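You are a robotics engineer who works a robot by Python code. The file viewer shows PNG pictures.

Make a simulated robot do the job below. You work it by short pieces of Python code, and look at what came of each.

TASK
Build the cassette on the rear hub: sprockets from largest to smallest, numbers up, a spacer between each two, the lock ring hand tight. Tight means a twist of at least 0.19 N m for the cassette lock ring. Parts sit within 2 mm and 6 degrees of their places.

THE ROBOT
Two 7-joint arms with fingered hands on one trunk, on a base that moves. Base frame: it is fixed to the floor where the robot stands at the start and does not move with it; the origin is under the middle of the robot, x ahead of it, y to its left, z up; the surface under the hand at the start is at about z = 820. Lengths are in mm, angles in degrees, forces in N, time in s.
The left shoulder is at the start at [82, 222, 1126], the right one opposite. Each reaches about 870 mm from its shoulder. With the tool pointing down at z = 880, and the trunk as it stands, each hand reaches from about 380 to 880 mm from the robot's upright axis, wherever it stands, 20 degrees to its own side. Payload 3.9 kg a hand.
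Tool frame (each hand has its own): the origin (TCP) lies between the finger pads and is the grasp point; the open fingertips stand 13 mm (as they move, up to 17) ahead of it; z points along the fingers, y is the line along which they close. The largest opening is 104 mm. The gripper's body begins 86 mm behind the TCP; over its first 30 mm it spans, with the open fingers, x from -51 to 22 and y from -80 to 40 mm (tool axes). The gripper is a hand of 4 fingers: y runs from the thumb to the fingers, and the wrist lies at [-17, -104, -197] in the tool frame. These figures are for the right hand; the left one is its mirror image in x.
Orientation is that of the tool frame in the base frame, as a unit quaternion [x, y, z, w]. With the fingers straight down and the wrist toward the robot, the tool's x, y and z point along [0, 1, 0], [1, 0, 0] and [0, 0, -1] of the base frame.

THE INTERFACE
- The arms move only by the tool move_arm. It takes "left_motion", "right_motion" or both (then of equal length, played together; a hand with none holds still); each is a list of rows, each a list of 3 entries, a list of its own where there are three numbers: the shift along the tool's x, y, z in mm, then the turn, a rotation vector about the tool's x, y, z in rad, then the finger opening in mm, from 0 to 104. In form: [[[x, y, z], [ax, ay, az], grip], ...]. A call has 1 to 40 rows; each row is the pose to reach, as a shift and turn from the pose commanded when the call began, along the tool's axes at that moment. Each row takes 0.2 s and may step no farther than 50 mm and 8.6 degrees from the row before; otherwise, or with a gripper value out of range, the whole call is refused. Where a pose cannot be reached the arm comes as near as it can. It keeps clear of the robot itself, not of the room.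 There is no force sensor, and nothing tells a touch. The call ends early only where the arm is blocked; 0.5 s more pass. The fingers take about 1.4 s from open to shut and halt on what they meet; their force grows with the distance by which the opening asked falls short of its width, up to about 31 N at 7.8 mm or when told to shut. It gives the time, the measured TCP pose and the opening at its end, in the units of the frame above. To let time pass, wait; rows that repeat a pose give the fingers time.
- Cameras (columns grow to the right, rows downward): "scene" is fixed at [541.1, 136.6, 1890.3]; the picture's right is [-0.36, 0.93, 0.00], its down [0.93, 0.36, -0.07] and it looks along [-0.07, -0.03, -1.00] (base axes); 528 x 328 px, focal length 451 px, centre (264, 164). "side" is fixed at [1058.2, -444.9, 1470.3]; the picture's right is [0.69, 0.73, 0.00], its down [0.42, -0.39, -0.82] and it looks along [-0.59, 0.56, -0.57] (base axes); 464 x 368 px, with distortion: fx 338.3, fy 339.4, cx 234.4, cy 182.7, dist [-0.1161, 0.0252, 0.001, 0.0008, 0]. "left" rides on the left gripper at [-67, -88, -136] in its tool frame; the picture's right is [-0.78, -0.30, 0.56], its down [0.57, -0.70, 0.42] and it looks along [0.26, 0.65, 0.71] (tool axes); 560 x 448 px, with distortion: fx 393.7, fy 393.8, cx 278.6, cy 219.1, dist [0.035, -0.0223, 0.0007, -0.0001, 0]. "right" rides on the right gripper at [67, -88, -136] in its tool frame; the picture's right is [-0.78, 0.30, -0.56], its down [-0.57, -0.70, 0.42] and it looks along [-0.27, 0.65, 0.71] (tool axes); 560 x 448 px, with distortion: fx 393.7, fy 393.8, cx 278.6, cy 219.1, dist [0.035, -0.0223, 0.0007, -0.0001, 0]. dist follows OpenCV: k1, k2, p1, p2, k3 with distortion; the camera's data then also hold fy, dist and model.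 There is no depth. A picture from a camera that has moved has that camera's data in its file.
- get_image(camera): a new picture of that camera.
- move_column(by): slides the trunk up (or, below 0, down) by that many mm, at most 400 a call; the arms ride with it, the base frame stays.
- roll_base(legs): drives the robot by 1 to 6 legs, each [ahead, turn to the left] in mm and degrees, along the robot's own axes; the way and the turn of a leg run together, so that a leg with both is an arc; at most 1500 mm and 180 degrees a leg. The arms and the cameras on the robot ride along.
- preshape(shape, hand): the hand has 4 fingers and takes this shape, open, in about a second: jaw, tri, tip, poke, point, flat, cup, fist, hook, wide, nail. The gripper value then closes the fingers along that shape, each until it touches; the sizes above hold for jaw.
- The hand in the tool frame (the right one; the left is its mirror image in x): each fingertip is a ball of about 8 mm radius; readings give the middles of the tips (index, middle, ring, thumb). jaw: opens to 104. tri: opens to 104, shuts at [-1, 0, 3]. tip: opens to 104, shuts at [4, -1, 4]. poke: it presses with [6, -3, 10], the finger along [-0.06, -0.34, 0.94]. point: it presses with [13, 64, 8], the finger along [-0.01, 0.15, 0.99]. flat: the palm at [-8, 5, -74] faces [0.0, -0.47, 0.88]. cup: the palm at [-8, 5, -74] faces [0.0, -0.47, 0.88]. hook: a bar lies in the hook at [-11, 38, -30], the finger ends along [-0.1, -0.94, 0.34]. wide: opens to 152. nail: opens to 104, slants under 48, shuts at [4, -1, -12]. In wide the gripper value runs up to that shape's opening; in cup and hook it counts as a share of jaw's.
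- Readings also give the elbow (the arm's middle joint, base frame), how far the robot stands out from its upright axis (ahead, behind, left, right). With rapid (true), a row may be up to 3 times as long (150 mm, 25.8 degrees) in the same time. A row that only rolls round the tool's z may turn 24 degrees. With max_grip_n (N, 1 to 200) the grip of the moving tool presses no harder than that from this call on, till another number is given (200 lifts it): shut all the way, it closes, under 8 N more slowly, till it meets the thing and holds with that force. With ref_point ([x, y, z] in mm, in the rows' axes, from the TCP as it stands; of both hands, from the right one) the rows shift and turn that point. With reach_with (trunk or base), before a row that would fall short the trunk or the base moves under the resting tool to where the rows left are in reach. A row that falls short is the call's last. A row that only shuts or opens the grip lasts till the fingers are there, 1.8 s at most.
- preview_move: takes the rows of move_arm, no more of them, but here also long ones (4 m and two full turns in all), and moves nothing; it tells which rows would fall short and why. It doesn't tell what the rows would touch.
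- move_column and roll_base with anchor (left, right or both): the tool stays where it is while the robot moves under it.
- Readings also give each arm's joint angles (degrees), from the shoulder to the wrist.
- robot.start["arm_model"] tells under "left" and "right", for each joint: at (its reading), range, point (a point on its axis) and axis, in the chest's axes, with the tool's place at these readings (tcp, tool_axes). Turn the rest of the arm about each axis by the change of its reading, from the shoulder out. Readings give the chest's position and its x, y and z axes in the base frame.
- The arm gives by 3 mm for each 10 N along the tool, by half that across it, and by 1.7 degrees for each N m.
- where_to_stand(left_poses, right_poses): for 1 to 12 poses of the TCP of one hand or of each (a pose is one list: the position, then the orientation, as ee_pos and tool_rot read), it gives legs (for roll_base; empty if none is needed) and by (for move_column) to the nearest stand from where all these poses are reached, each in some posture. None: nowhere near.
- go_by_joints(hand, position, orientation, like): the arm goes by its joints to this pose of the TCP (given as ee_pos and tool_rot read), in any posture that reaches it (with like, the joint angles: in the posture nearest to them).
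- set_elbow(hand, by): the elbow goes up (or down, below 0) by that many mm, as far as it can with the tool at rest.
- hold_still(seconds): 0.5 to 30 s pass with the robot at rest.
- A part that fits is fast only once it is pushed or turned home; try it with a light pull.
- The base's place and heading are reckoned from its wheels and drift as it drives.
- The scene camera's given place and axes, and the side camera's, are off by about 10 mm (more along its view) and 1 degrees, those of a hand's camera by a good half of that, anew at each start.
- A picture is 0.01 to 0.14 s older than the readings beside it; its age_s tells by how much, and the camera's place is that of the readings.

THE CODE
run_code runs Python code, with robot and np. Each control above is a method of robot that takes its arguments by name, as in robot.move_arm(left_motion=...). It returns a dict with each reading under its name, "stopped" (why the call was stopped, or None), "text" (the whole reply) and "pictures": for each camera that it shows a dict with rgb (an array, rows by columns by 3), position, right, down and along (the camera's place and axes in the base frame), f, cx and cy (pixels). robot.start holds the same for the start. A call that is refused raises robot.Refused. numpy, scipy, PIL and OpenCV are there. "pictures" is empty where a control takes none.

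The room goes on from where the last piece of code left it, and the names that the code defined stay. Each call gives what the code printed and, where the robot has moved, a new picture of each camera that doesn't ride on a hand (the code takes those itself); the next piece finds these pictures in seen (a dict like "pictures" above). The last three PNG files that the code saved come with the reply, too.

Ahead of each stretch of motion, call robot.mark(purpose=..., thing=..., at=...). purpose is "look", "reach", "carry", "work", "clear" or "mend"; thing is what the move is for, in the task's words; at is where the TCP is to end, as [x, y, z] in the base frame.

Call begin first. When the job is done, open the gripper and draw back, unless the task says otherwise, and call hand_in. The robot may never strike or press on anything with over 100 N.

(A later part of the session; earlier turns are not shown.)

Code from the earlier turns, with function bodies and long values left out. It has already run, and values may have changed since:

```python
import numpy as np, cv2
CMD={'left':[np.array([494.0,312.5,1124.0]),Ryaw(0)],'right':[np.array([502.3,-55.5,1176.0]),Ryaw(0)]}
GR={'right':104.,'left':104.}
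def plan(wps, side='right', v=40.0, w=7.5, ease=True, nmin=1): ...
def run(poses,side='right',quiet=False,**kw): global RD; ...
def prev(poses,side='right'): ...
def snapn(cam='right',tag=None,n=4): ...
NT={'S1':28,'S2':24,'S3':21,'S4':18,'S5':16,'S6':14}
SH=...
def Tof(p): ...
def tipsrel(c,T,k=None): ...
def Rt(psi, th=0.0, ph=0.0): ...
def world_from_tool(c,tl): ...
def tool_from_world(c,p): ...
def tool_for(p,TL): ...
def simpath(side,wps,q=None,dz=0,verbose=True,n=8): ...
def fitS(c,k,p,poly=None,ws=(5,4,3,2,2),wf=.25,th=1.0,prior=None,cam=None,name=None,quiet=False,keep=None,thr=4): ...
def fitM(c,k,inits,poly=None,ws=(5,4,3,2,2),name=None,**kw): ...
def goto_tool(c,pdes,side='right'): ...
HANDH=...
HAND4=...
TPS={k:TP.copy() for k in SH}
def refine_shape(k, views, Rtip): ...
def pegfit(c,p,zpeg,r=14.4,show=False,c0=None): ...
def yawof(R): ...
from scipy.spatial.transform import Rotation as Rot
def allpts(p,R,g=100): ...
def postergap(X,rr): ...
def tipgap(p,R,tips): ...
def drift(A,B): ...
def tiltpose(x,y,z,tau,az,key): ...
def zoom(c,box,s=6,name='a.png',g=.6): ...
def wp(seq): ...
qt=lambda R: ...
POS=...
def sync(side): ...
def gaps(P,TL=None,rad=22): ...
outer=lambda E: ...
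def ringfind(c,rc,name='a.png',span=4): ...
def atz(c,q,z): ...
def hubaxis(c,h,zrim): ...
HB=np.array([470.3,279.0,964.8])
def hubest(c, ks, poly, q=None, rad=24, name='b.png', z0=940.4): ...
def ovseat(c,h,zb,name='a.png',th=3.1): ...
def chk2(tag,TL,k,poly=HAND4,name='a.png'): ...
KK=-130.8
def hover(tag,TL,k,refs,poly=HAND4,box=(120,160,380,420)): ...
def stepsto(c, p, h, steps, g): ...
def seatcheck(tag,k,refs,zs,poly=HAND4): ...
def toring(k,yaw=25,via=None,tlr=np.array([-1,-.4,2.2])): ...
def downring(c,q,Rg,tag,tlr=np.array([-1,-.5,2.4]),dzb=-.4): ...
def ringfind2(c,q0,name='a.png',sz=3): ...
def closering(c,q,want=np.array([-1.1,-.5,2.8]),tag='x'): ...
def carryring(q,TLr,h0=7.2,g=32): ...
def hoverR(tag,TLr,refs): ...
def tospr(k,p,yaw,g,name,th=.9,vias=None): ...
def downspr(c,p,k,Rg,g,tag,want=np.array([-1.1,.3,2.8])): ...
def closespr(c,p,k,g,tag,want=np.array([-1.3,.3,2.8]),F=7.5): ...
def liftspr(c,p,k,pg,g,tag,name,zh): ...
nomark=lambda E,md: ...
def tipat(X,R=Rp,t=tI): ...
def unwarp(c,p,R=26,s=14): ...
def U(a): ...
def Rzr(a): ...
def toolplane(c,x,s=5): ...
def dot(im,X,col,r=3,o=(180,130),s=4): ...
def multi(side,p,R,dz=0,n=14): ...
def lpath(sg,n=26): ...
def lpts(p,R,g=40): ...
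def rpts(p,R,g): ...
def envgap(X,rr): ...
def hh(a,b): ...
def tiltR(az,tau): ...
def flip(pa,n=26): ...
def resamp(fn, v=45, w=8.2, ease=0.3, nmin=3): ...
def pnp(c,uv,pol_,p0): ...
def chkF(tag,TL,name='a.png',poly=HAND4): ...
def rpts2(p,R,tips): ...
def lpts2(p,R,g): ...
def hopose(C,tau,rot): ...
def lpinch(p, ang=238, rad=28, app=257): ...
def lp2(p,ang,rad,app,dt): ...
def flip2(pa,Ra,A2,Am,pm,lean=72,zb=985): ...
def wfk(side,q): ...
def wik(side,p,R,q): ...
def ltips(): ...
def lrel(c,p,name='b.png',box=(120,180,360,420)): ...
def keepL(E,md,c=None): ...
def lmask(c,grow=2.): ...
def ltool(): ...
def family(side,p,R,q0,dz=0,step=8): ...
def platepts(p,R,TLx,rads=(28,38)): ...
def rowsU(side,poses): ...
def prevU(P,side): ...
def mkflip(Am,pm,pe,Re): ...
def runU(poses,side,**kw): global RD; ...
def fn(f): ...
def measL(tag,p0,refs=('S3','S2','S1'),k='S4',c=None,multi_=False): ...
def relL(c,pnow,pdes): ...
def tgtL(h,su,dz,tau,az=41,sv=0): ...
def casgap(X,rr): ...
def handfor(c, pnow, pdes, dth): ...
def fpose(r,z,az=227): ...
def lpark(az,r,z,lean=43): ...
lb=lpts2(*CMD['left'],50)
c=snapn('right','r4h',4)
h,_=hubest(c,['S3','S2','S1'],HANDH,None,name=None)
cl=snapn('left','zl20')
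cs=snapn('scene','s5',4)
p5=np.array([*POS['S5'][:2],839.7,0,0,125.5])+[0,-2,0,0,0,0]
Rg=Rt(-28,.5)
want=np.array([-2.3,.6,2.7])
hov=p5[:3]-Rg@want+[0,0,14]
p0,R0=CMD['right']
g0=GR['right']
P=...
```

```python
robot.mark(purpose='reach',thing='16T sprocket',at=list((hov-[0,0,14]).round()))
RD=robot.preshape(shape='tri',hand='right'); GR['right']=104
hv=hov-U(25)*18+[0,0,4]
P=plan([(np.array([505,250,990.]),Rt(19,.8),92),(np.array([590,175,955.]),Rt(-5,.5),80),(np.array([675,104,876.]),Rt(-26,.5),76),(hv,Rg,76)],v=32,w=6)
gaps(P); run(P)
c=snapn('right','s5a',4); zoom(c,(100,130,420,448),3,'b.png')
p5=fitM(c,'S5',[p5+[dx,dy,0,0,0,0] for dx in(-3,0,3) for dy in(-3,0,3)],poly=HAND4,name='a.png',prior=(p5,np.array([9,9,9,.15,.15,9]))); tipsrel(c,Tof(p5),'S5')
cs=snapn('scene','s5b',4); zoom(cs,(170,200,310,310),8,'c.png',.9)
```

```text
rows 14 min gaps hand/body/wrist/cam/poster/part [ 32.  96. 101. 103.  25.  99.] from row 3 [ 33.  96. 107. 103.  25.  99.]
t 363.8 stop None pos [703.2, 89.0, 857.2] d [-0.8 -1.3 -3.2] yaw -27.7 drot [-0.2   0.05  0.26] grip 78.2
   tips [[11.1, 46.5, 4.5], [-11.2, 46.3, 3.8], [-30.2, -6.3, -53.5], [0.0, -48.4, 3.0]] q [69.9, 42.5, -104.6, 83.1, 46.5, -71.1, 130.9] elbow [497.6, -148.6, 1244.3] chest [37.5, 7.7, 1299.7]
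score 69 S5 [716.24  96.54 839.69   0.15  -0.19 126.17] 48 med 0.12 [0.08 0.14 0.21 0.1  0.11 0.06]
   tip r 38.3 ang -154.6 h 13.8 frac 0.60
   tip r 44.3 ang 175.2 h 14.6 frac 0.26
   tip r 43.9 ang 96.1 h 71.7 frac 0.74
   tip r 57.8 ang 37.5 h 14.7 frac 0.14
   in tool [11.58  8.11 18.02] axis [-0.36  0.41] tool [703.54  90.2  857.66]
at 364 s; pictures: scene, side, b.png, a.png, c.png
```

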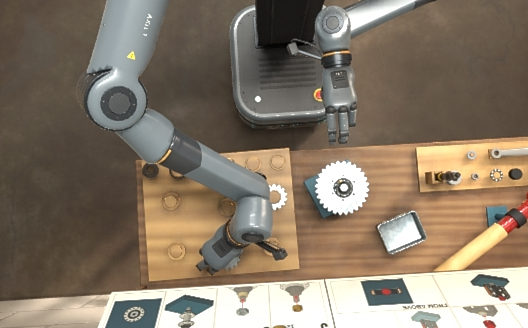

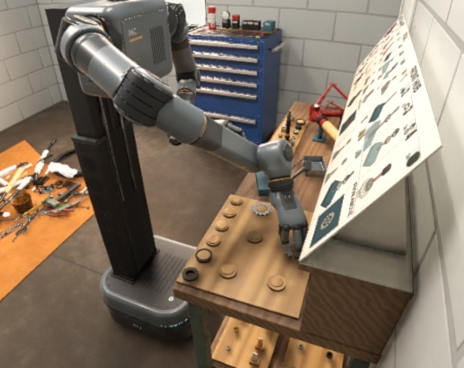

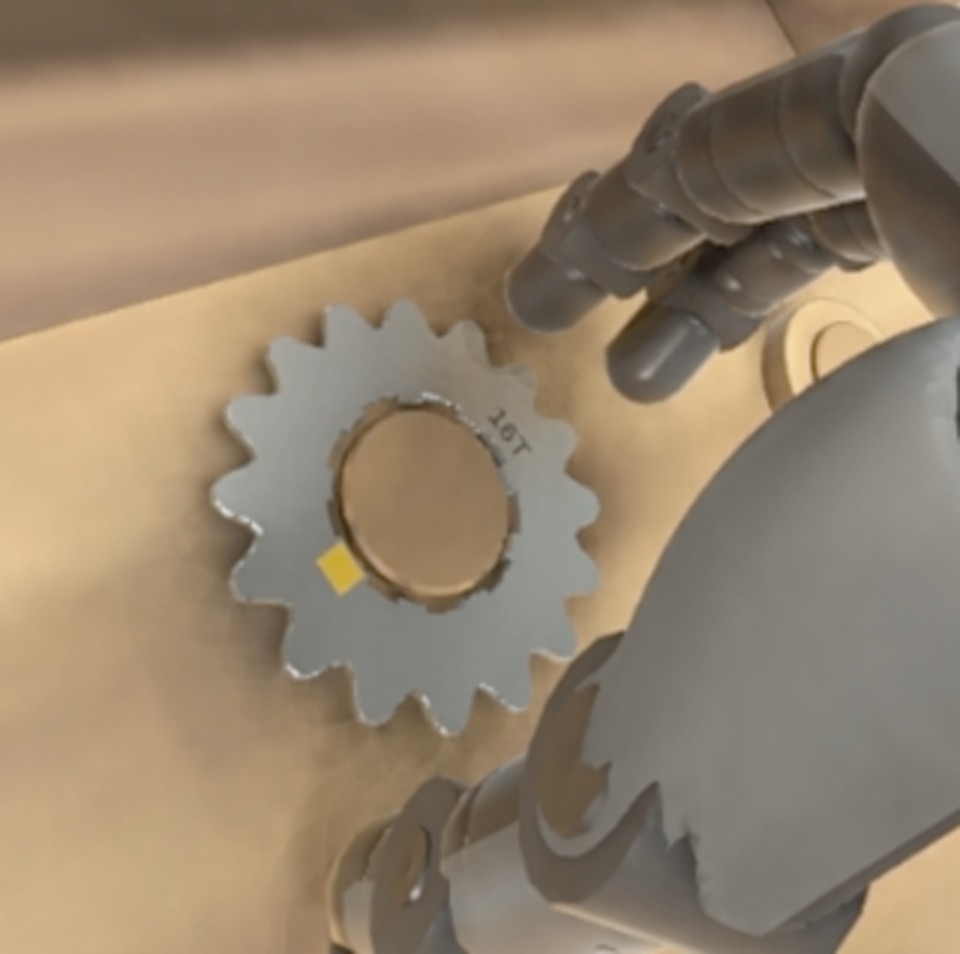

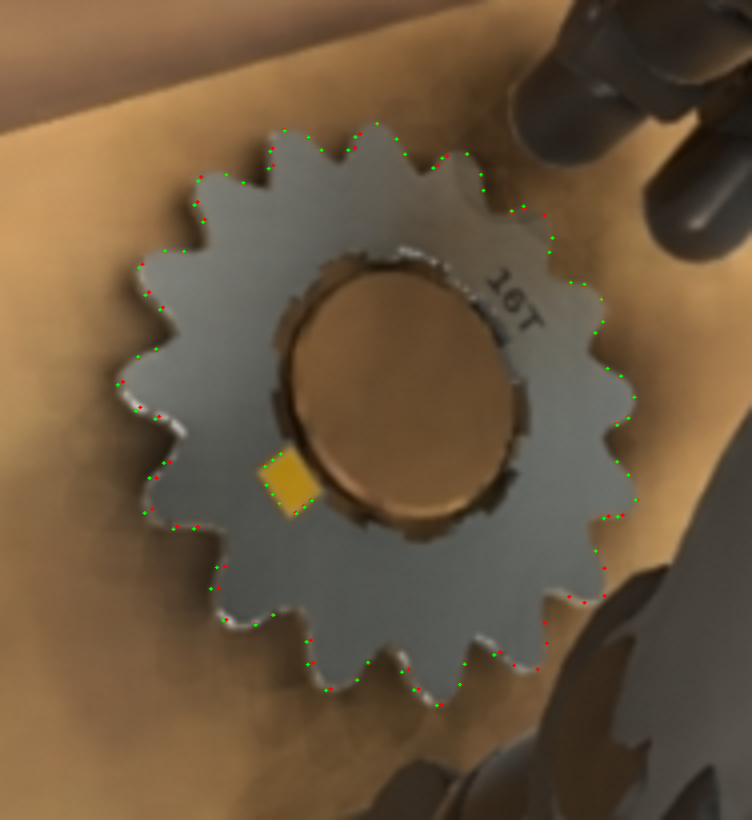

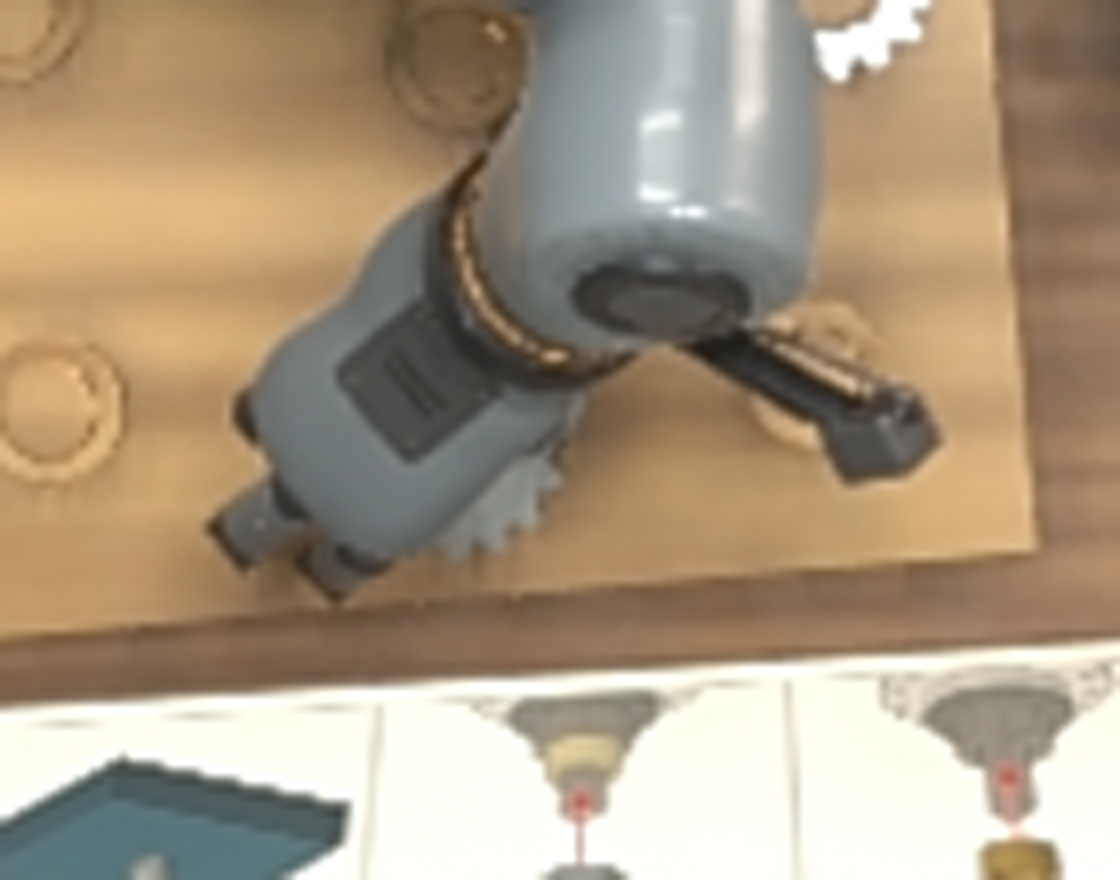

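```python
p5=refine_shape('S5',[(c,p5,HAND4)],34.35)[0]
psi=p5[5]+SH['S5'][4]+11.25+22.5-176.6; print('psi',psi); Rg=Rt(psi,.5); want=np.array([-2.3,.3,2.9])
tg=goto_tool(c,p5[:3]-Rg@want); p0,R0=CMD['right']; tg[2]=.5*tg[2]+.5*(839.7+2.9); print(tg)
run([(p0+(tg-p0)*np.array([f,f,fz]),Rg,g) for f,fz,g in ((.35,.05,76),(.8,.25,76),(1,.6,75),(1,.88,73),(1,1,72))],max_grip_n=6.5)
c=snapn('right','s5c',4); p5=fitS(c,'S5',p5,poly=HAND4,name='a.png',ws=(6,4,3,2,2),prior=(np.r_[p5[:3],0,0,p5[5]],np.array([9,9,9,.15,.15,9]))); tipsrel(c,Tof(p5),'S5'); print('peg',pegfit(c,p5,p5[2]+.4))
```

```text
S5 [ 34.35   5.49   0.     0.   -11.1 ] [ 0.373  0.153  0.405 21.577  3.039] med 0.05
   [716.13  96.81 839.93   0.05  -0.41 126.68]
psi -27.272968192940795
[717.36307072  99.11819447 844.08406028]
t 365.2 stop None pos [717.2, 98.5, 842.8] d [-0.2 -0.6 -1.3] yaw -27.3 drot [-0.2   0.05 -0.05] grip 70.9
   tips [[11.6, 43.3, 3.7], [-10.8, 43.1, 3.9], [-30.2, -6.3, -53.5], [0.2, -44.2, 2.6]] q [68.6, 38.4, -104.4, 75.7, 46.9, -68.5, 128.4] elbow [493.9, -134.2, 1229.5] chest [37.4, 7.8, 1299.7]
S5 [716.8   97.5  841.08  -0.03  -0.02 126.66] 34 med 0.09 [0.08 0.17 0.23 0.11 0.13 0.07]
   tip r 45.2 ang -135.9 h -0.1 frac 0.45
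   tip r 43.6 ang -165.0 h -0.2 frac 0.16
   tip r 28.5 ang 101.5 h 56.8 frac 0.00
   tip r 44.6 ang 22.5 h 0.3 frac 0.50
   in tool [-2.48  0.32  3.3 ] axis [-0.16  0.52] tool [717.63  99.88 844.36]
peg [-0.2  -0.05]
at 365 s; pictures: scene, side, a.png
```

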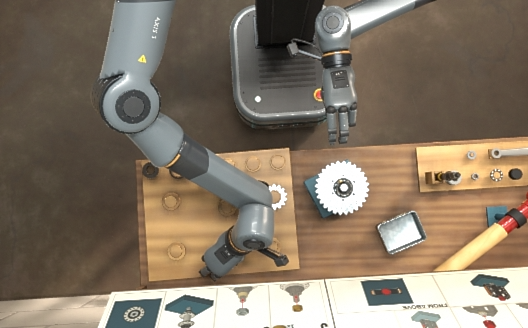

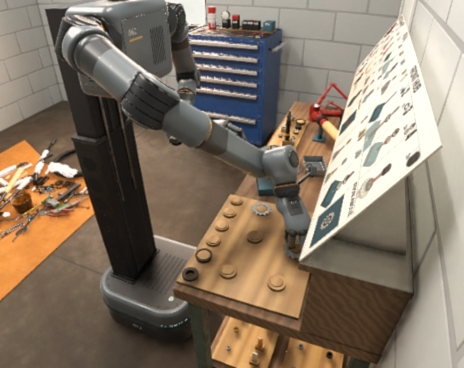

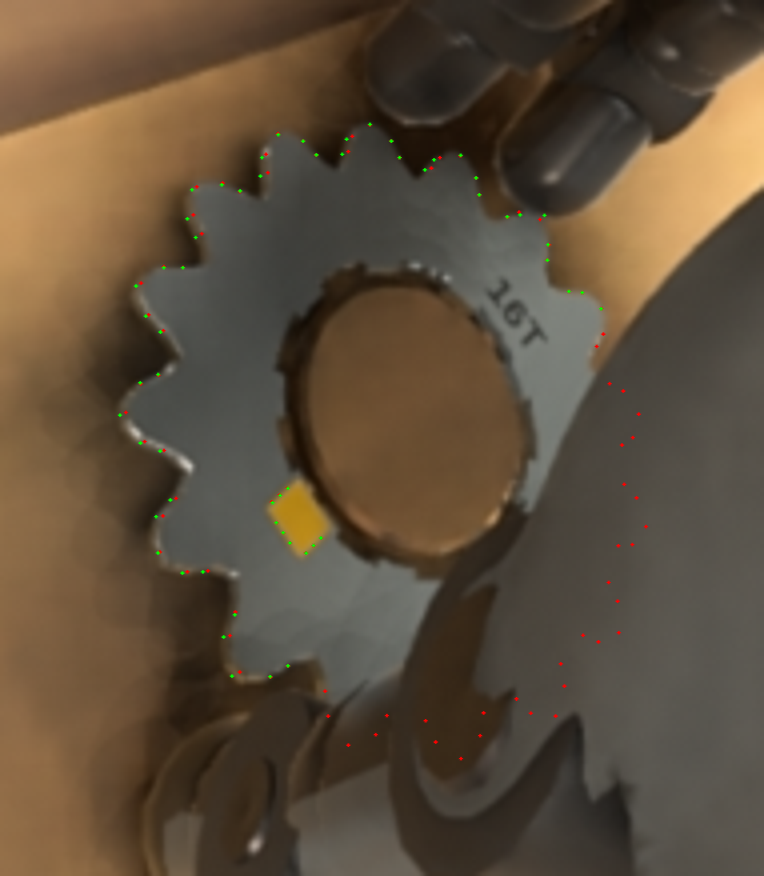

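```python
tl=tool_from_world(c,p5); p0,R0=CMD['right']; p1=p0+R0@(tl[0]-np.array([-2.3,-.3,1.9]))
run([(p1,R0,69),(p1,R0,54)],max_grip_n=6.5)
c=snapn('right','s5d',4); p5=fitS(c,'S5',p5,poly=HAND4,name='a.png',ws=(7,5,3,2,2)); tipsrel(c,Tof(p5),'S5'); pg=pegfit(c,p5,p5[2]+.4); print('peg',pg)
```

```text
t 366.5 stop None pos [716.9, 98.7, 841.8] d [-0.9  0.  -0.9] yaw -27.3 drot [-0.2   0.05 -0.05] grip 61.3
   tips [[10.0, 38.4, 4.1], [-11.1, 39.2, 3.8], [-30.4, -7.4, -58.1], [0.0, -38.5, 3.4]] q [68.4, 38.2, -104.4, 75.5, 46.8, -68.4, 128.4] elbow [491.7, -133.7, 1228.4] chest [37.4, 7.7, 1299.7]
S5 [717.86  95.98 840.23  -0.02  -0.44 126.88] 30 med 0.13 [0.12 0.24 0.35 0.19 0.27 0.09]
   tip r 40.2 ang -135.1 h -1.9 frac 0.49
   tip r 39.6 ang -165.8 h -1.5 frac 0.12
   tip r 28.2 ang 99.2 h 60.3 frac 0.90
   tip r 39.0 ang 21.1 h -1.4 frac 0.43
   in tool [-3.18  0.42  2.15] axis [-0.23  0.19] tool [718.93  99.   842.37]
peg [0.1 0.1]
at 366 s; pictures: scene, side, a.png
```

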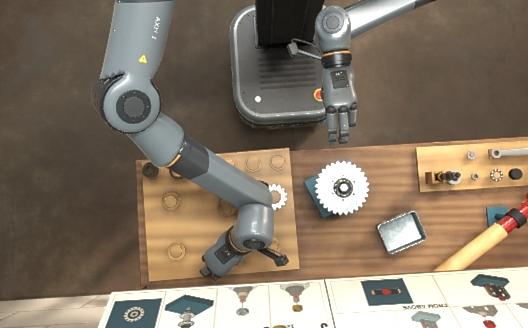

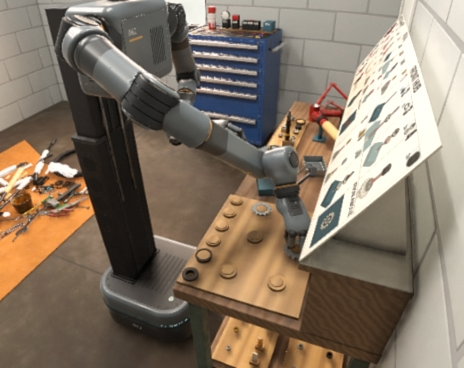

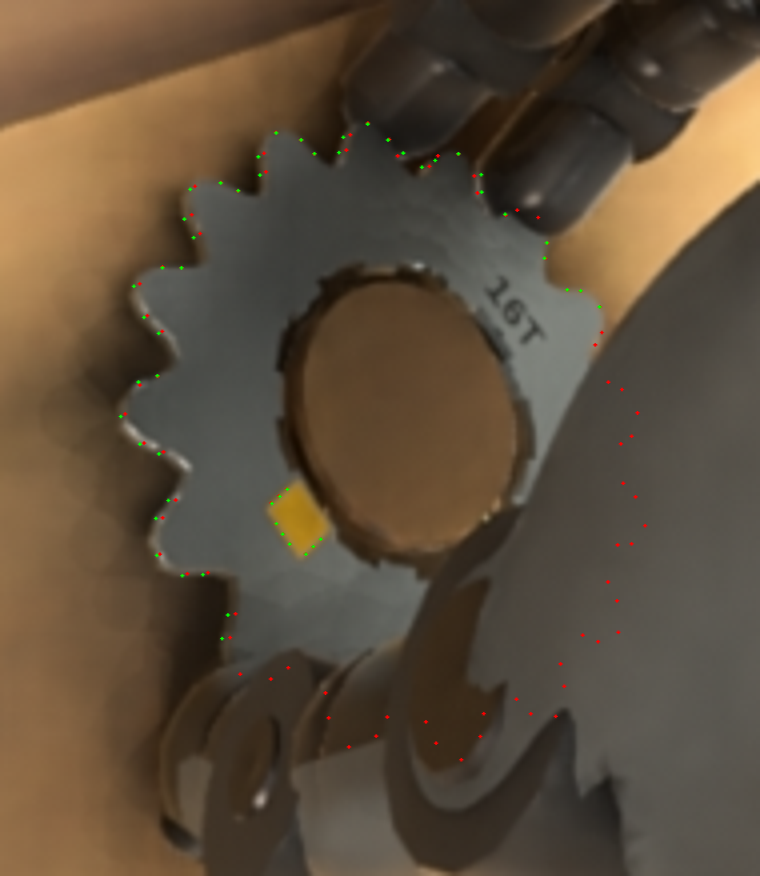

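```python
TL=tool_from_world(c,p5); robot.mark(purpose='carry',thing='16T sprocket',at=[470,279,975])
p0,R0=CMD['right']
run([(p0+[0,0,dz]-U(25)*dn,R0,54) for dz,dn in ((1.5,0),(5,0),(10,1),(16,4),(20,9))])
def chk3(tag,TL,k,name='a.png'):
    c=snapn('right',tag,4); p=fitS(c,k,world_from_tool(c,TL),poly=HAND4,ws=(6,4,3,2,2),name=name); tipsrel(c,Tof(p),k); T2=tool_from_world(c,p); print('   drift',np.round(drift(TL,T2),2)); return c,p,T2
c,p5,TL2=chk3('s5e',TL,'S5')
```

```text
t 368.0 stop None pos [709.5, 95.3, 864.1] d [-0.2  0.4  1.4] yaw -27.3 drot [-0.14 -0.05 -0.05] grip 61.4
   tips [[10.0, 38.4, 4.1], [-11.1, 39.2, 3.8], [-30.3, -4.9, -63.4], [0.0, -38.5, 3.4]] q [71.0, 42.0, -105.0, 82.2, 47.5, -70.6, 129.9] elbow [499.0, -144.4, 1249.2] chest [38.1, 8.2, 1298.0]
S5 [709.11  92.12 861.42  -0.42  -0.25 126.66] 30 med 0.11 [0.12 0.25 0.36 0.19 0.28 0.09]
   tip r 40.3 ang -135.2 h -1.8 frac 0.49
   tip r 39.8 ang -165.7 h -1.6 frac 0.13
   tip r 28.0 ang 104.9 h 65.4 frac 0.15
   tip r 38.9 ang 21.5 h -1.4 frac 0.45
   in tool [-3.01  0.27  2.09] axis [0.15 0.21] tool [710.24  94.94 863.5 ]
   drift [0.23 0.44]
at 368 s; pictures: scene, side, a.png
```

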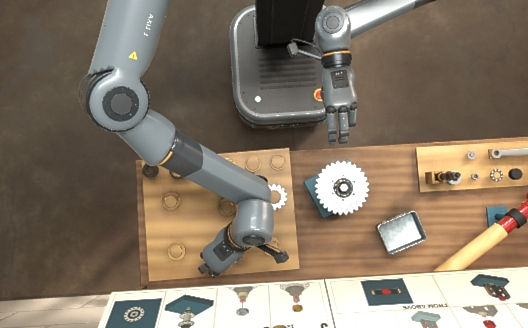

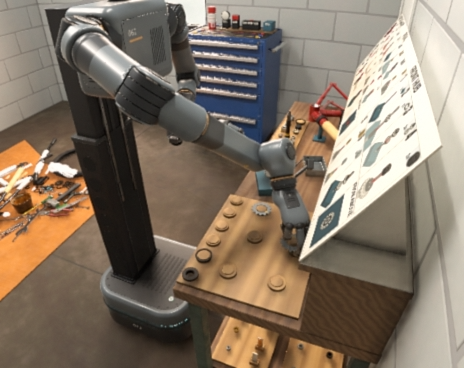

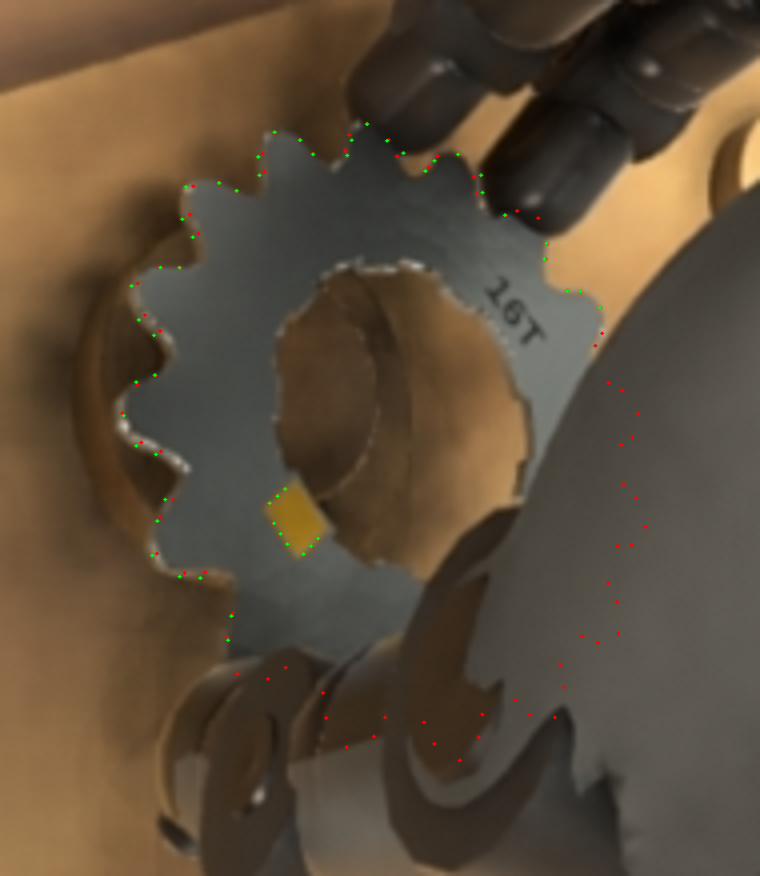

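```python
pa,Ra=tool_for(np.array([590,150,866,0,0,KK]),TL2); p0,R0=CMD['right']; ya=yawof(Ra); print(ya)
P=plan([(p0*.55+pa*.45+[-6,-8,0],Rt(-27+(ya+27)*.42,.5),54),(pa,Ra,54)],v=13,w=6)
gaps(P,TL2,35); print(prev(P)[:30],min(hh(rpts(*x),lb) for x in P).round())
run(P); c,p5,TL3=chk3('s5f',TL2,'S5')
```

```text
75.17825374103397
rows 21 min gaps hand/body/wrist/cam/poster/part [ 73.  75. 121.  89.  28. 111.] from row 3 [ 73.  75. 121.  89.  46. 111.]
every row is in reach
right fi 137.0
t 372.7 stop None pos [586.9, 149.1, 868.4] d [-0.1 -1.4  0.3] yaw 75.3 drot [ 0.12 -0.02  0.12] grip 61.3
   tips [[10.0, 38.4, 4.1], [-11.1, 39.2, 3.8], [-30.3, -4.9, -63.4], [0.0, -38.5, 3.4]] q [77.4, 55.7, -121.1, 94.5, 6.2, -3.9, 85.0] elbow [499.7, -202.7, 1295.9] chest [38.4, 9.0, 1301.0]
S5 [ 590.75  150.37  865.69    0.48   -0.17 -130.75] 30 med 0.09 [0.21 0.17 0.36 0.27 0.22 0.1 ]
   tip r 40.2 ang -135.1 h -1.9 frac 0.49
   tip r 39.6 ang -165.7 h -1.7 frac 0.13
   tip r 27.9 ang 105.4 h 65.6 frac 0.18
   tip r 39.0 ang 21.5 h -1.1 frac 0.45
   in tool [-3.05  0.4   2.24] axis [ 0.18 -0.13] tool [587.7  150.74 867.93]
   drift [0.2  0.33]
at 373 s; pictures: scene, side, a.png
```

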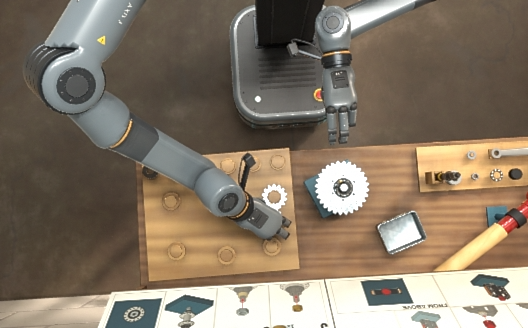

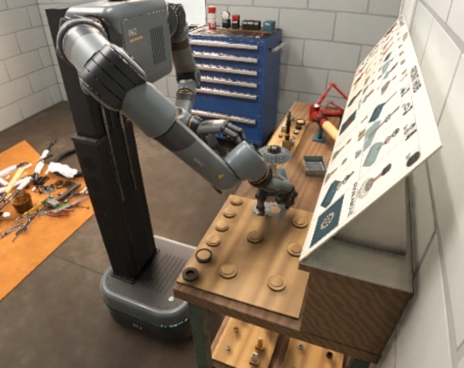

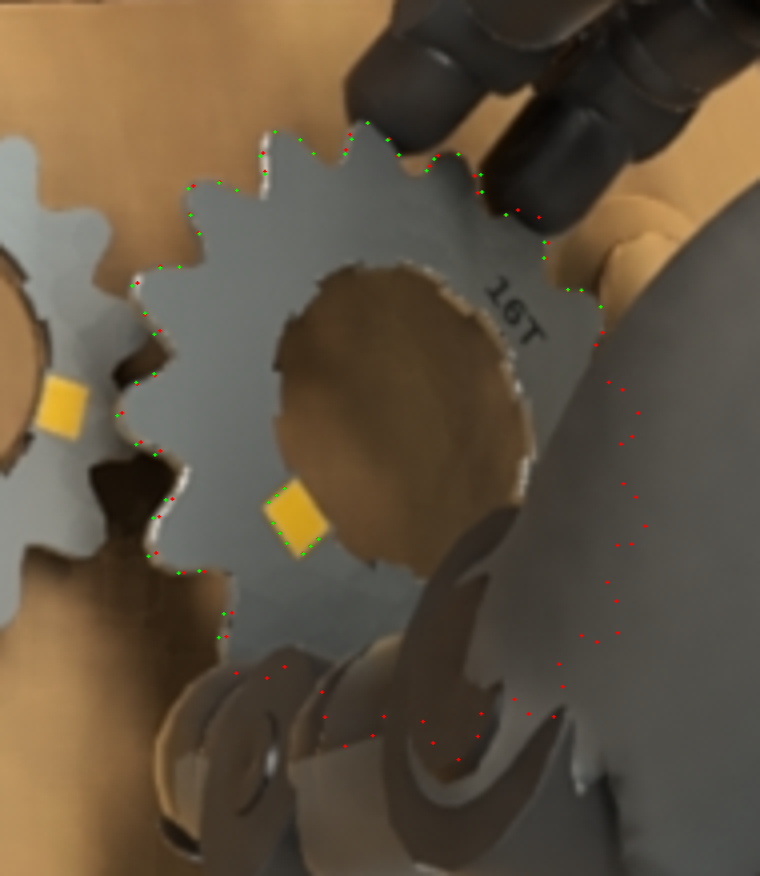

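```python
TLm=((TL2[0]+TL3[0])/2,Rot.from_matrix([TL2[1],TL3[1]]).mean().as_matrix())
p1,R1=tool_for(tiltpose(470.1,279.3,HB[2]+7,3,255,KK),TLm); p0,R0=CMD['right']
P=plan([(p0+[-16,14,50],R0,54),(np.array([545,198,972.]),R1,54),(p1+[24,-26,14],R1,54),(p1+[2,-2,7],R1,54),(p1,R1,54)],v=15)
gaps(P,TLm,35); print(prev(P)[:30],min(hh(rpts(*x),lb) for x in P).round(),min(round(tipgap(p,R,RD['right_fingertips'])) for p,R,_ in P))
run(P); c,p5,h,T2=hover('s5g',TLm,'S5',['S3','S2','S1'])
```

```text
rows 20 min gaps hand/body/wrist/cam/poster/part [ 12.  75.  88. 138.  69.   4.] from row 3 [ 12.  75.  88. 142.  69.   4.]
every row is in reach
right fi 59.0 14
t 377.1 stop None pos [467.8, 279.8, 973.6] d [ 0.7  0.2 -0.3] yaw 75.0 drot [-0.05  0.02 -0.13] grip 61.3
   tips [[10.0, 38.4, 4.1], [-11.1, 39.2, 3.8], [-30.3, -4.9, -63.4], [0.0, -38.5, 3.4]] q [99.7, 42.3, -124.6, 111.3, 16.1, -21.5, 99.4] elbow [494.6, -106.1, 1381.1] chest [37.4, 7.5, 1300.7]
S5 [ 471.82  279.66  971.71    2.98   -0.35 -131.09] 31 med 0.15 [0.22 0.18 0.35 0.27 0.24 0.09]
   drift [0.16 0.38] in tool [-3.02  0.28  2.02]
score 42 S3 [ 470.66  279.22  950.4    -0.      0.01 -130.11] 11 med 0.10 [0.18 0.23 0.3  0.14 0.15 0.28]
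score 47 S2 [ 471.    279.08  945.39    0.16   -0.08 -130.51] 16 med 0.16 [0.12 0.17 0.24 0.13 0.15 0.14]
score 64 S1 [ 470.08  279.    941.04   -0.      0.01 -130.37] 24 med 0.09 [0.1  0.14 0.23 0.12 0.13 0.09]
hub [[470.86, 279.02, 964.7], [470.73, 279.48, 964.69], [470.48, 278.95, 965.24]]
rel [1.13 0.51 6.84] tilt 3.0 az 263 along u -0.64 v -1.06 dkey -0.29
   by TL [1.16 0.57 6.7 ]
at 377 s; pictures: scene, side, c.png, a.png, b.png
```

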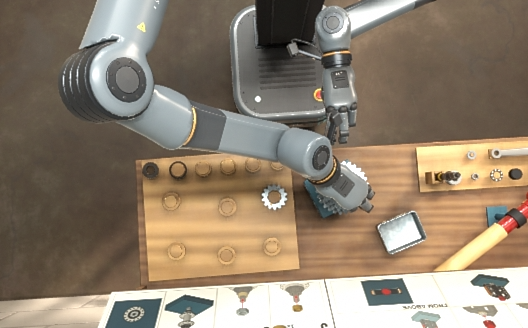

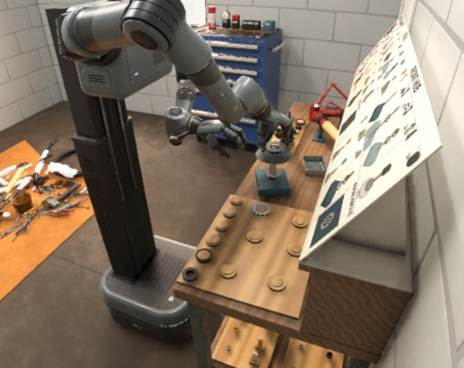

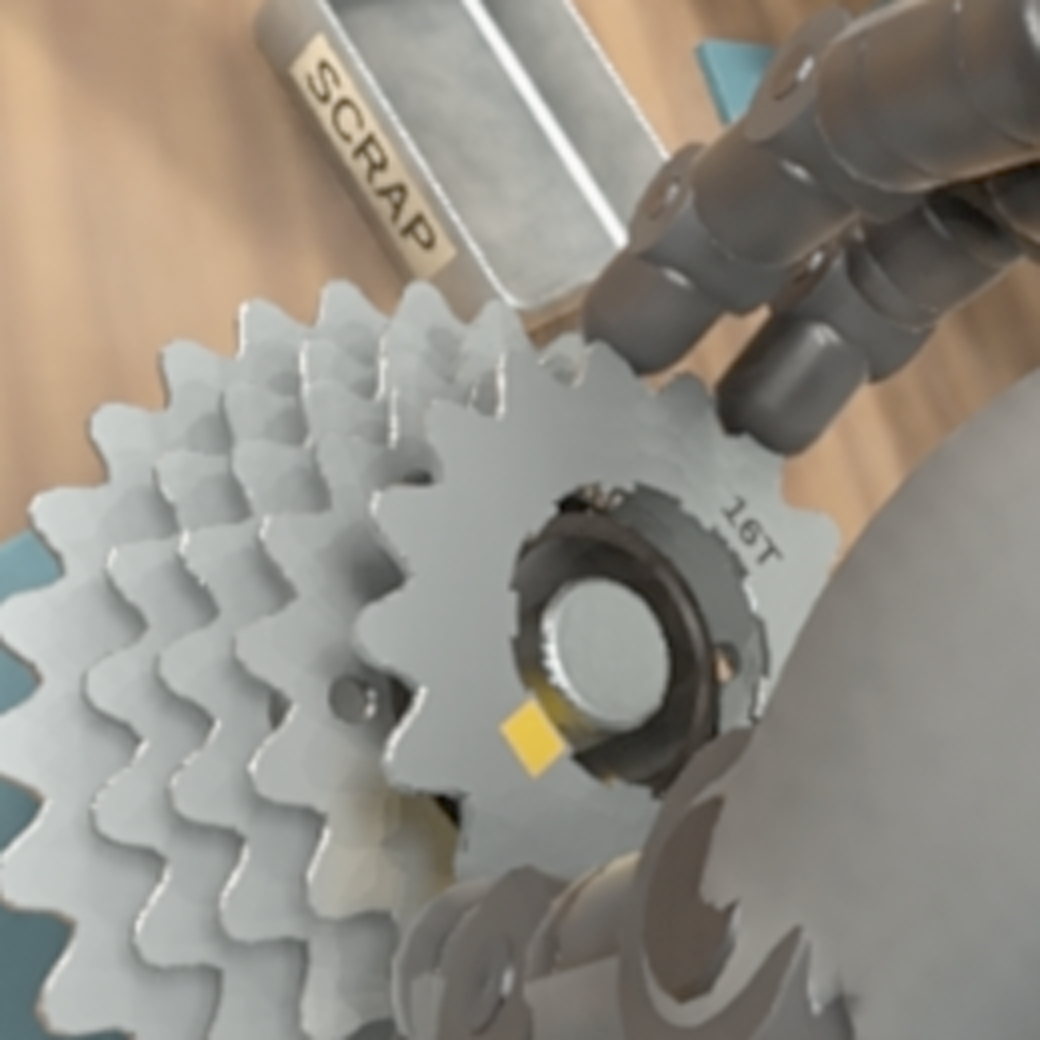

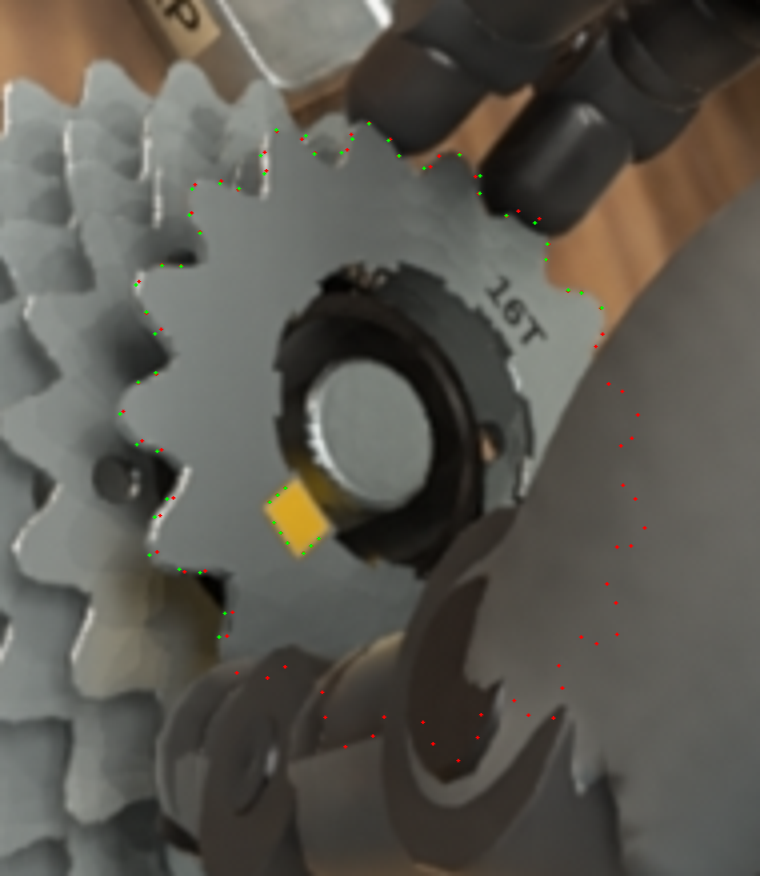

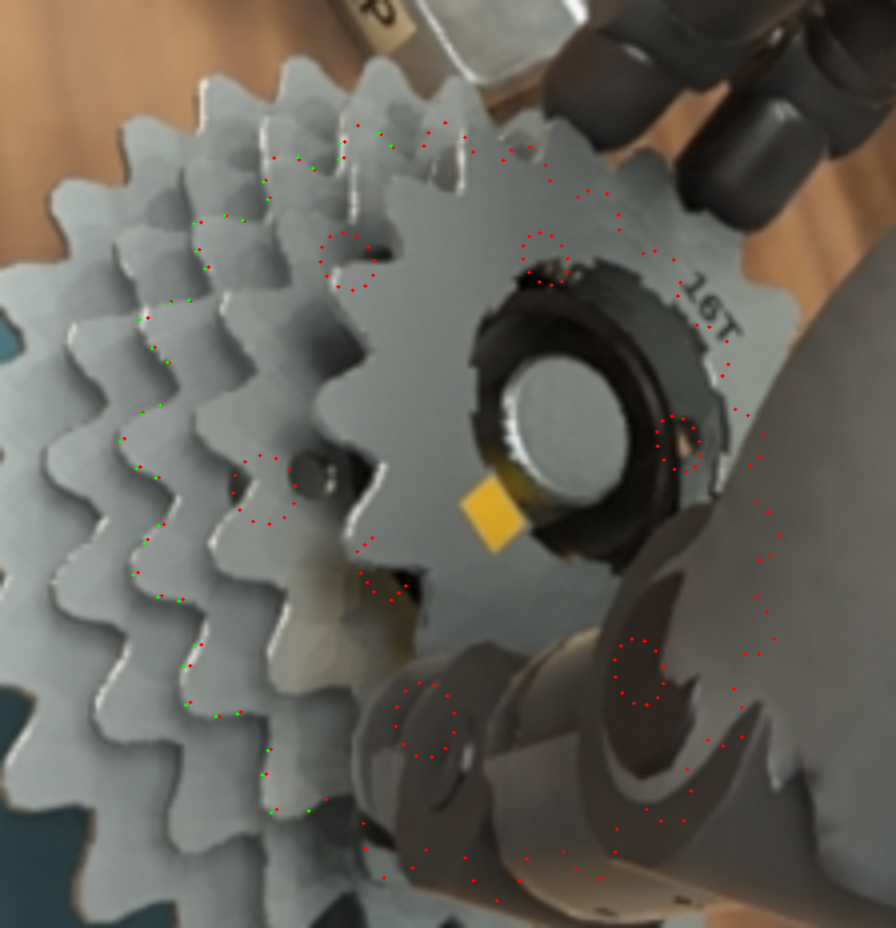

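```python
pm=(p5+world_from_tool(c,TLm))/2; u=U(258)
run(stepsto(c,pm,h,[(u[0]*.4+.3,u[1]*.4+.1,5.2,3,258),(u[0]*.5,u[1]*.5,3.4,3,258),(u[0]*.5,u[1]*.5,2.0,3,258)],54))
c,p5,h,T2=hover('s5h',TLm,'S5',['S3','S2','S1'])
cl=snapn('left','zl21'); zoom(cl,(220,130,380,260),7,'b.png',.6)
```

```text
t 378.2 stop None pos [465.9, 277.3, 969.2] d [ 0.1 -1.3  0. ] yaw 75.6 drot [0.09 0.11 0.26] grip 61.3
   tips [[10.0, 38.4, 4.1], [-11.1, 39.2, 3.8], [-30.3, -4.9, -63.4], [0.0, -38.5, 3.4]] q [98.7, 42.4, -124.4, 111.2, 15.3, -21.5, 99.1] elbow [496.5, -109.5, 1377.5] chest [37.3, 7.6, 1300.7]
S5 [ 469.95  278.47  966.93    2.81   -0.69 -130.53] 31 med 0.12 [0.22 0.19 0.34 0.25 0.21 0.09]
   drift [0.29 0.3 ] in tool [-2.99  0.23  1.9 ]
score 41 S3 [ 470.49  279.57  950.24    0.06   -0.03 -129.94] 13 med 0.14 [0.21 0.3  0.44 0.14 0.15 0.16]
score 45 S2 [ 471.05  279.34  945.13    0.19   -0.1  -130.67] 15 med 0.20 [0.12 0.17 0.23 0.13 0.14 0.15]
score 54 S1 [ 470.22  279.49  940.28    0.03    0.   -130.38] 24 med 0.11 [0.09 0.14 0.2  0.12 0.13 0.09]
hub [[470.69, 279.37, 964.54], [470.78, 279.74, 964.43], [470.62, 279.44, 964.48]]
rel [-0.74 -1.05  2.45] tilt 2.9 az 256 along u 1.20 v 0.47 dkey 0.27
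   by TL [-0.67 -0.94  2.19]
at 378 s; pictures: scene, side, c.png, a.png, b.png
```

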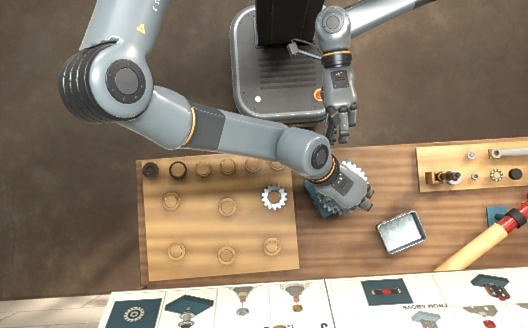

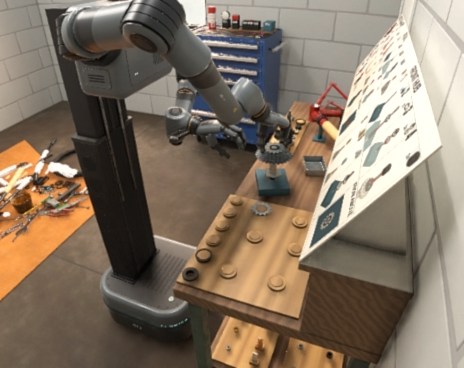

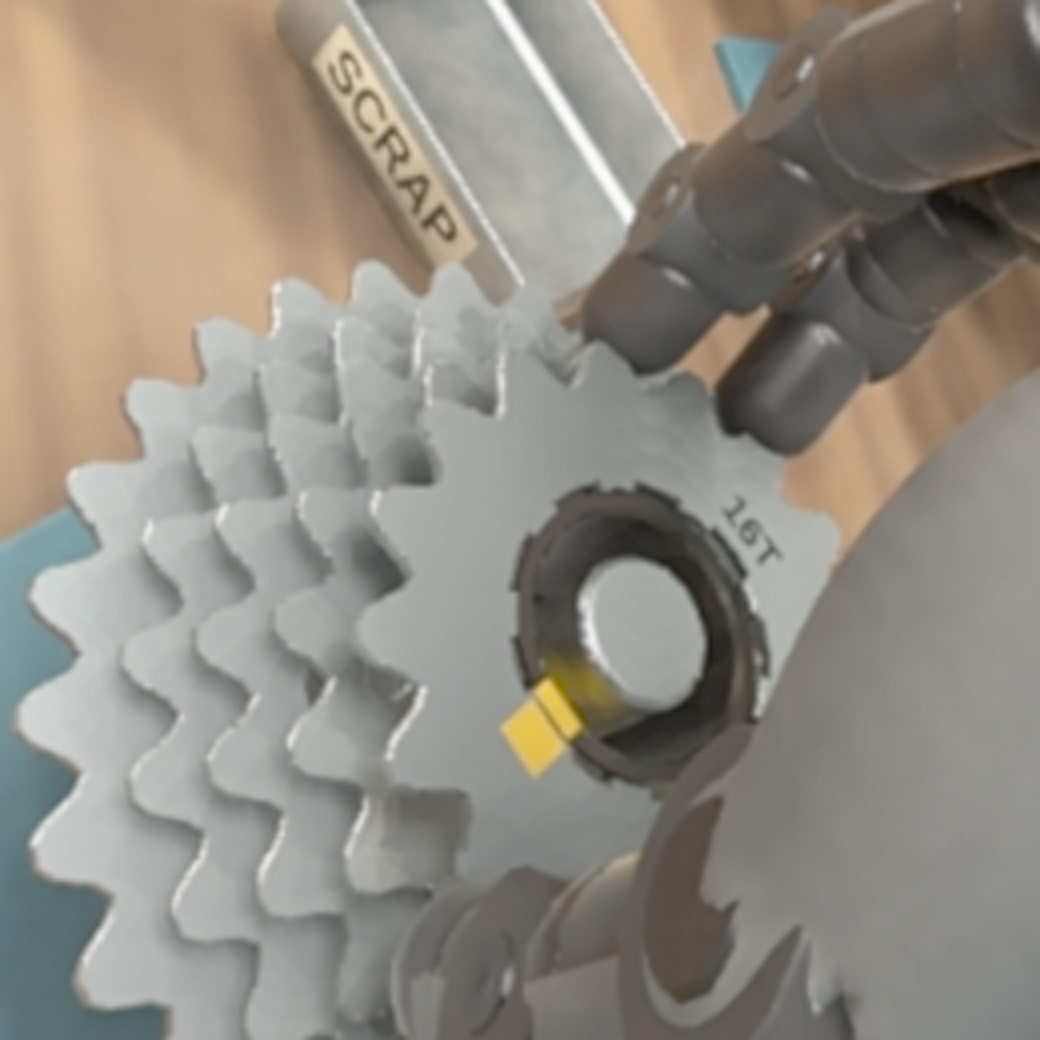

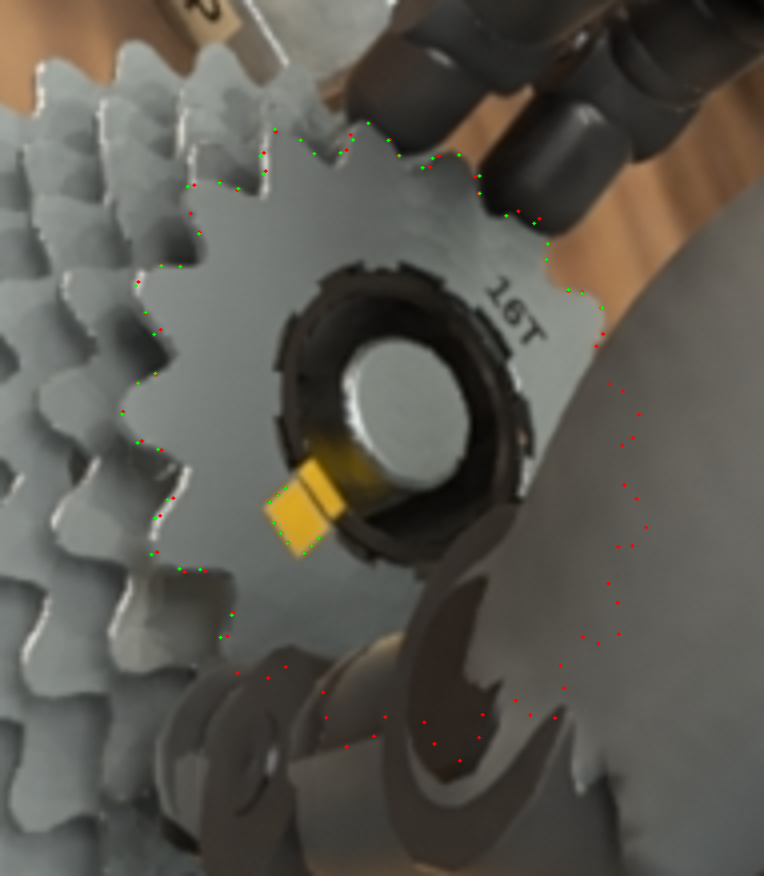

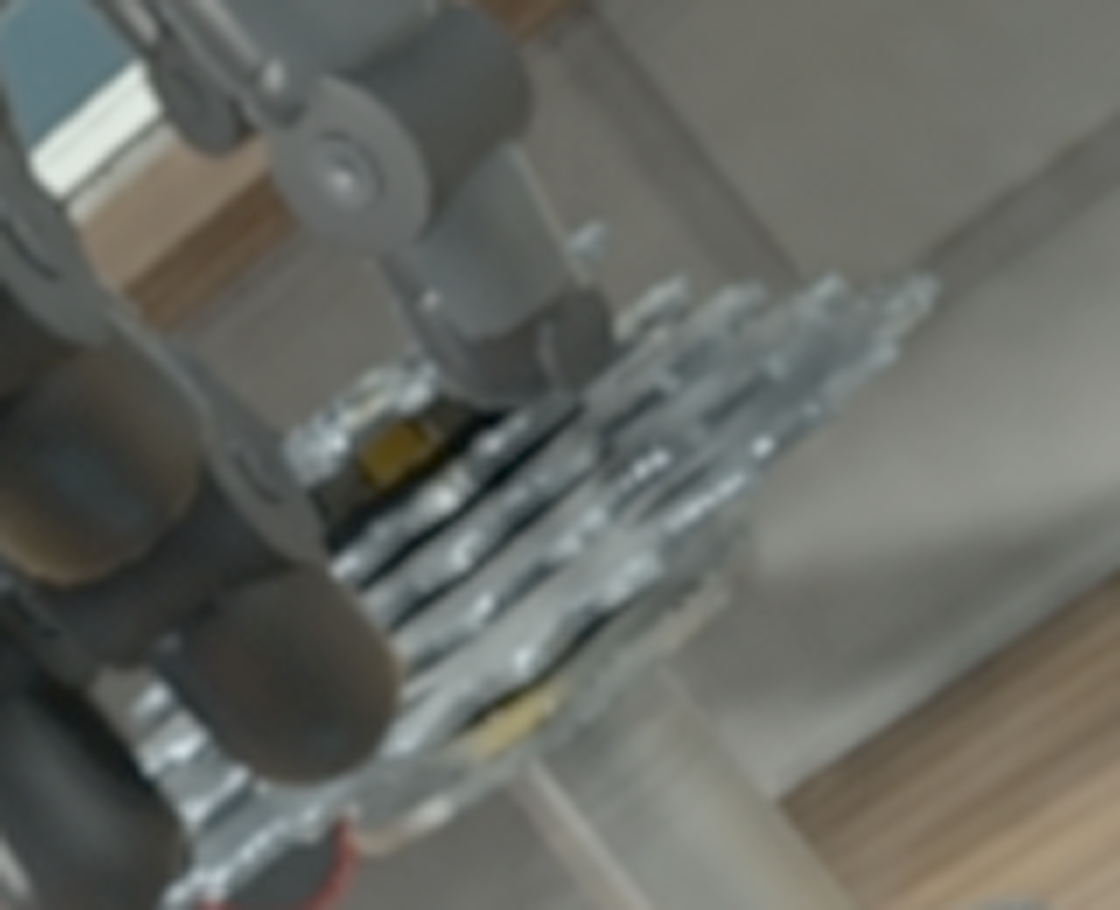

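```python
pm=(p5+world_from_tool(c,TLm))/2
run(stepsto(c,pm,h,[(u[0]*.2,u[1]*.2,2.1,2.8,258),(0,0,1.6,1.6,258),(0,0,1.0,.3,258)],54))
c,p5,h,T2=hover('s5i',TLm,'S5',['S3','S2','S1'])
cl=snapn('left','zl22'); zoom(cl,(220,130,380,260),7,'b.png',.6)
```

```text
t 379.1 stop None pos [468.0, 278.3, 967.3] d [ 1.5 -1.4 -0.6] yaw 75.1 drot [0.05 0.25 0.05] grip 61.4
   tips [[10.5, 37.4, 3.7], [-11.1, 39.2, 3.8], [-30.3, -4.9, -63.4], [0.8, -39.4, 3.3]] q [102.1, 39.7, -126.8, 110.2, 20.6, -19.9, 98.5] elbow [491.7, -94.0, 1387.6] chest [37.3, 8.6, 1299.9]
S5 [ 469.1   278.32  964.47    0.54    0.41 -131.27] 30 med 0.11 [0.22 0.17 0.36 0.25 0.2  0.09]
   drift [0.73 0.52] in tool [-2.66 -0.26  1.95]
score 43 S3 [ 469.59  279.01  949.42   -0.02    0.03 -130.17] 13 med 0.10 [0.2  0.27 0.43 0.14 0.15 0.16]
score 44 S2 [ 469.91  278.69  944.56    0.09   -0.02 -130.69] 14 med 0.12 [0.12 0.16 0.23 0.13 0.15 0.14]
score 52 S1 [ 469.02  278.73  940.03   -0.06   -0.01 -130.47] 26 med 0.09 [0.09 0.13 0.19 0.12 0.13 0.09]
hub [[469.79, 278.81, 963.72], [469.64, 279.09, 963.86], [469.42, 278.68, 964.23]]
rel [-0.51 -0.54  0.53] tilt 0.7 az 307 along u 0.12 v 0.74 dkey -0.47
   by TL [-0.   -0.06  0.32]
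at 379 s; pictures: scene, side, c.png, a.png, b.png
```

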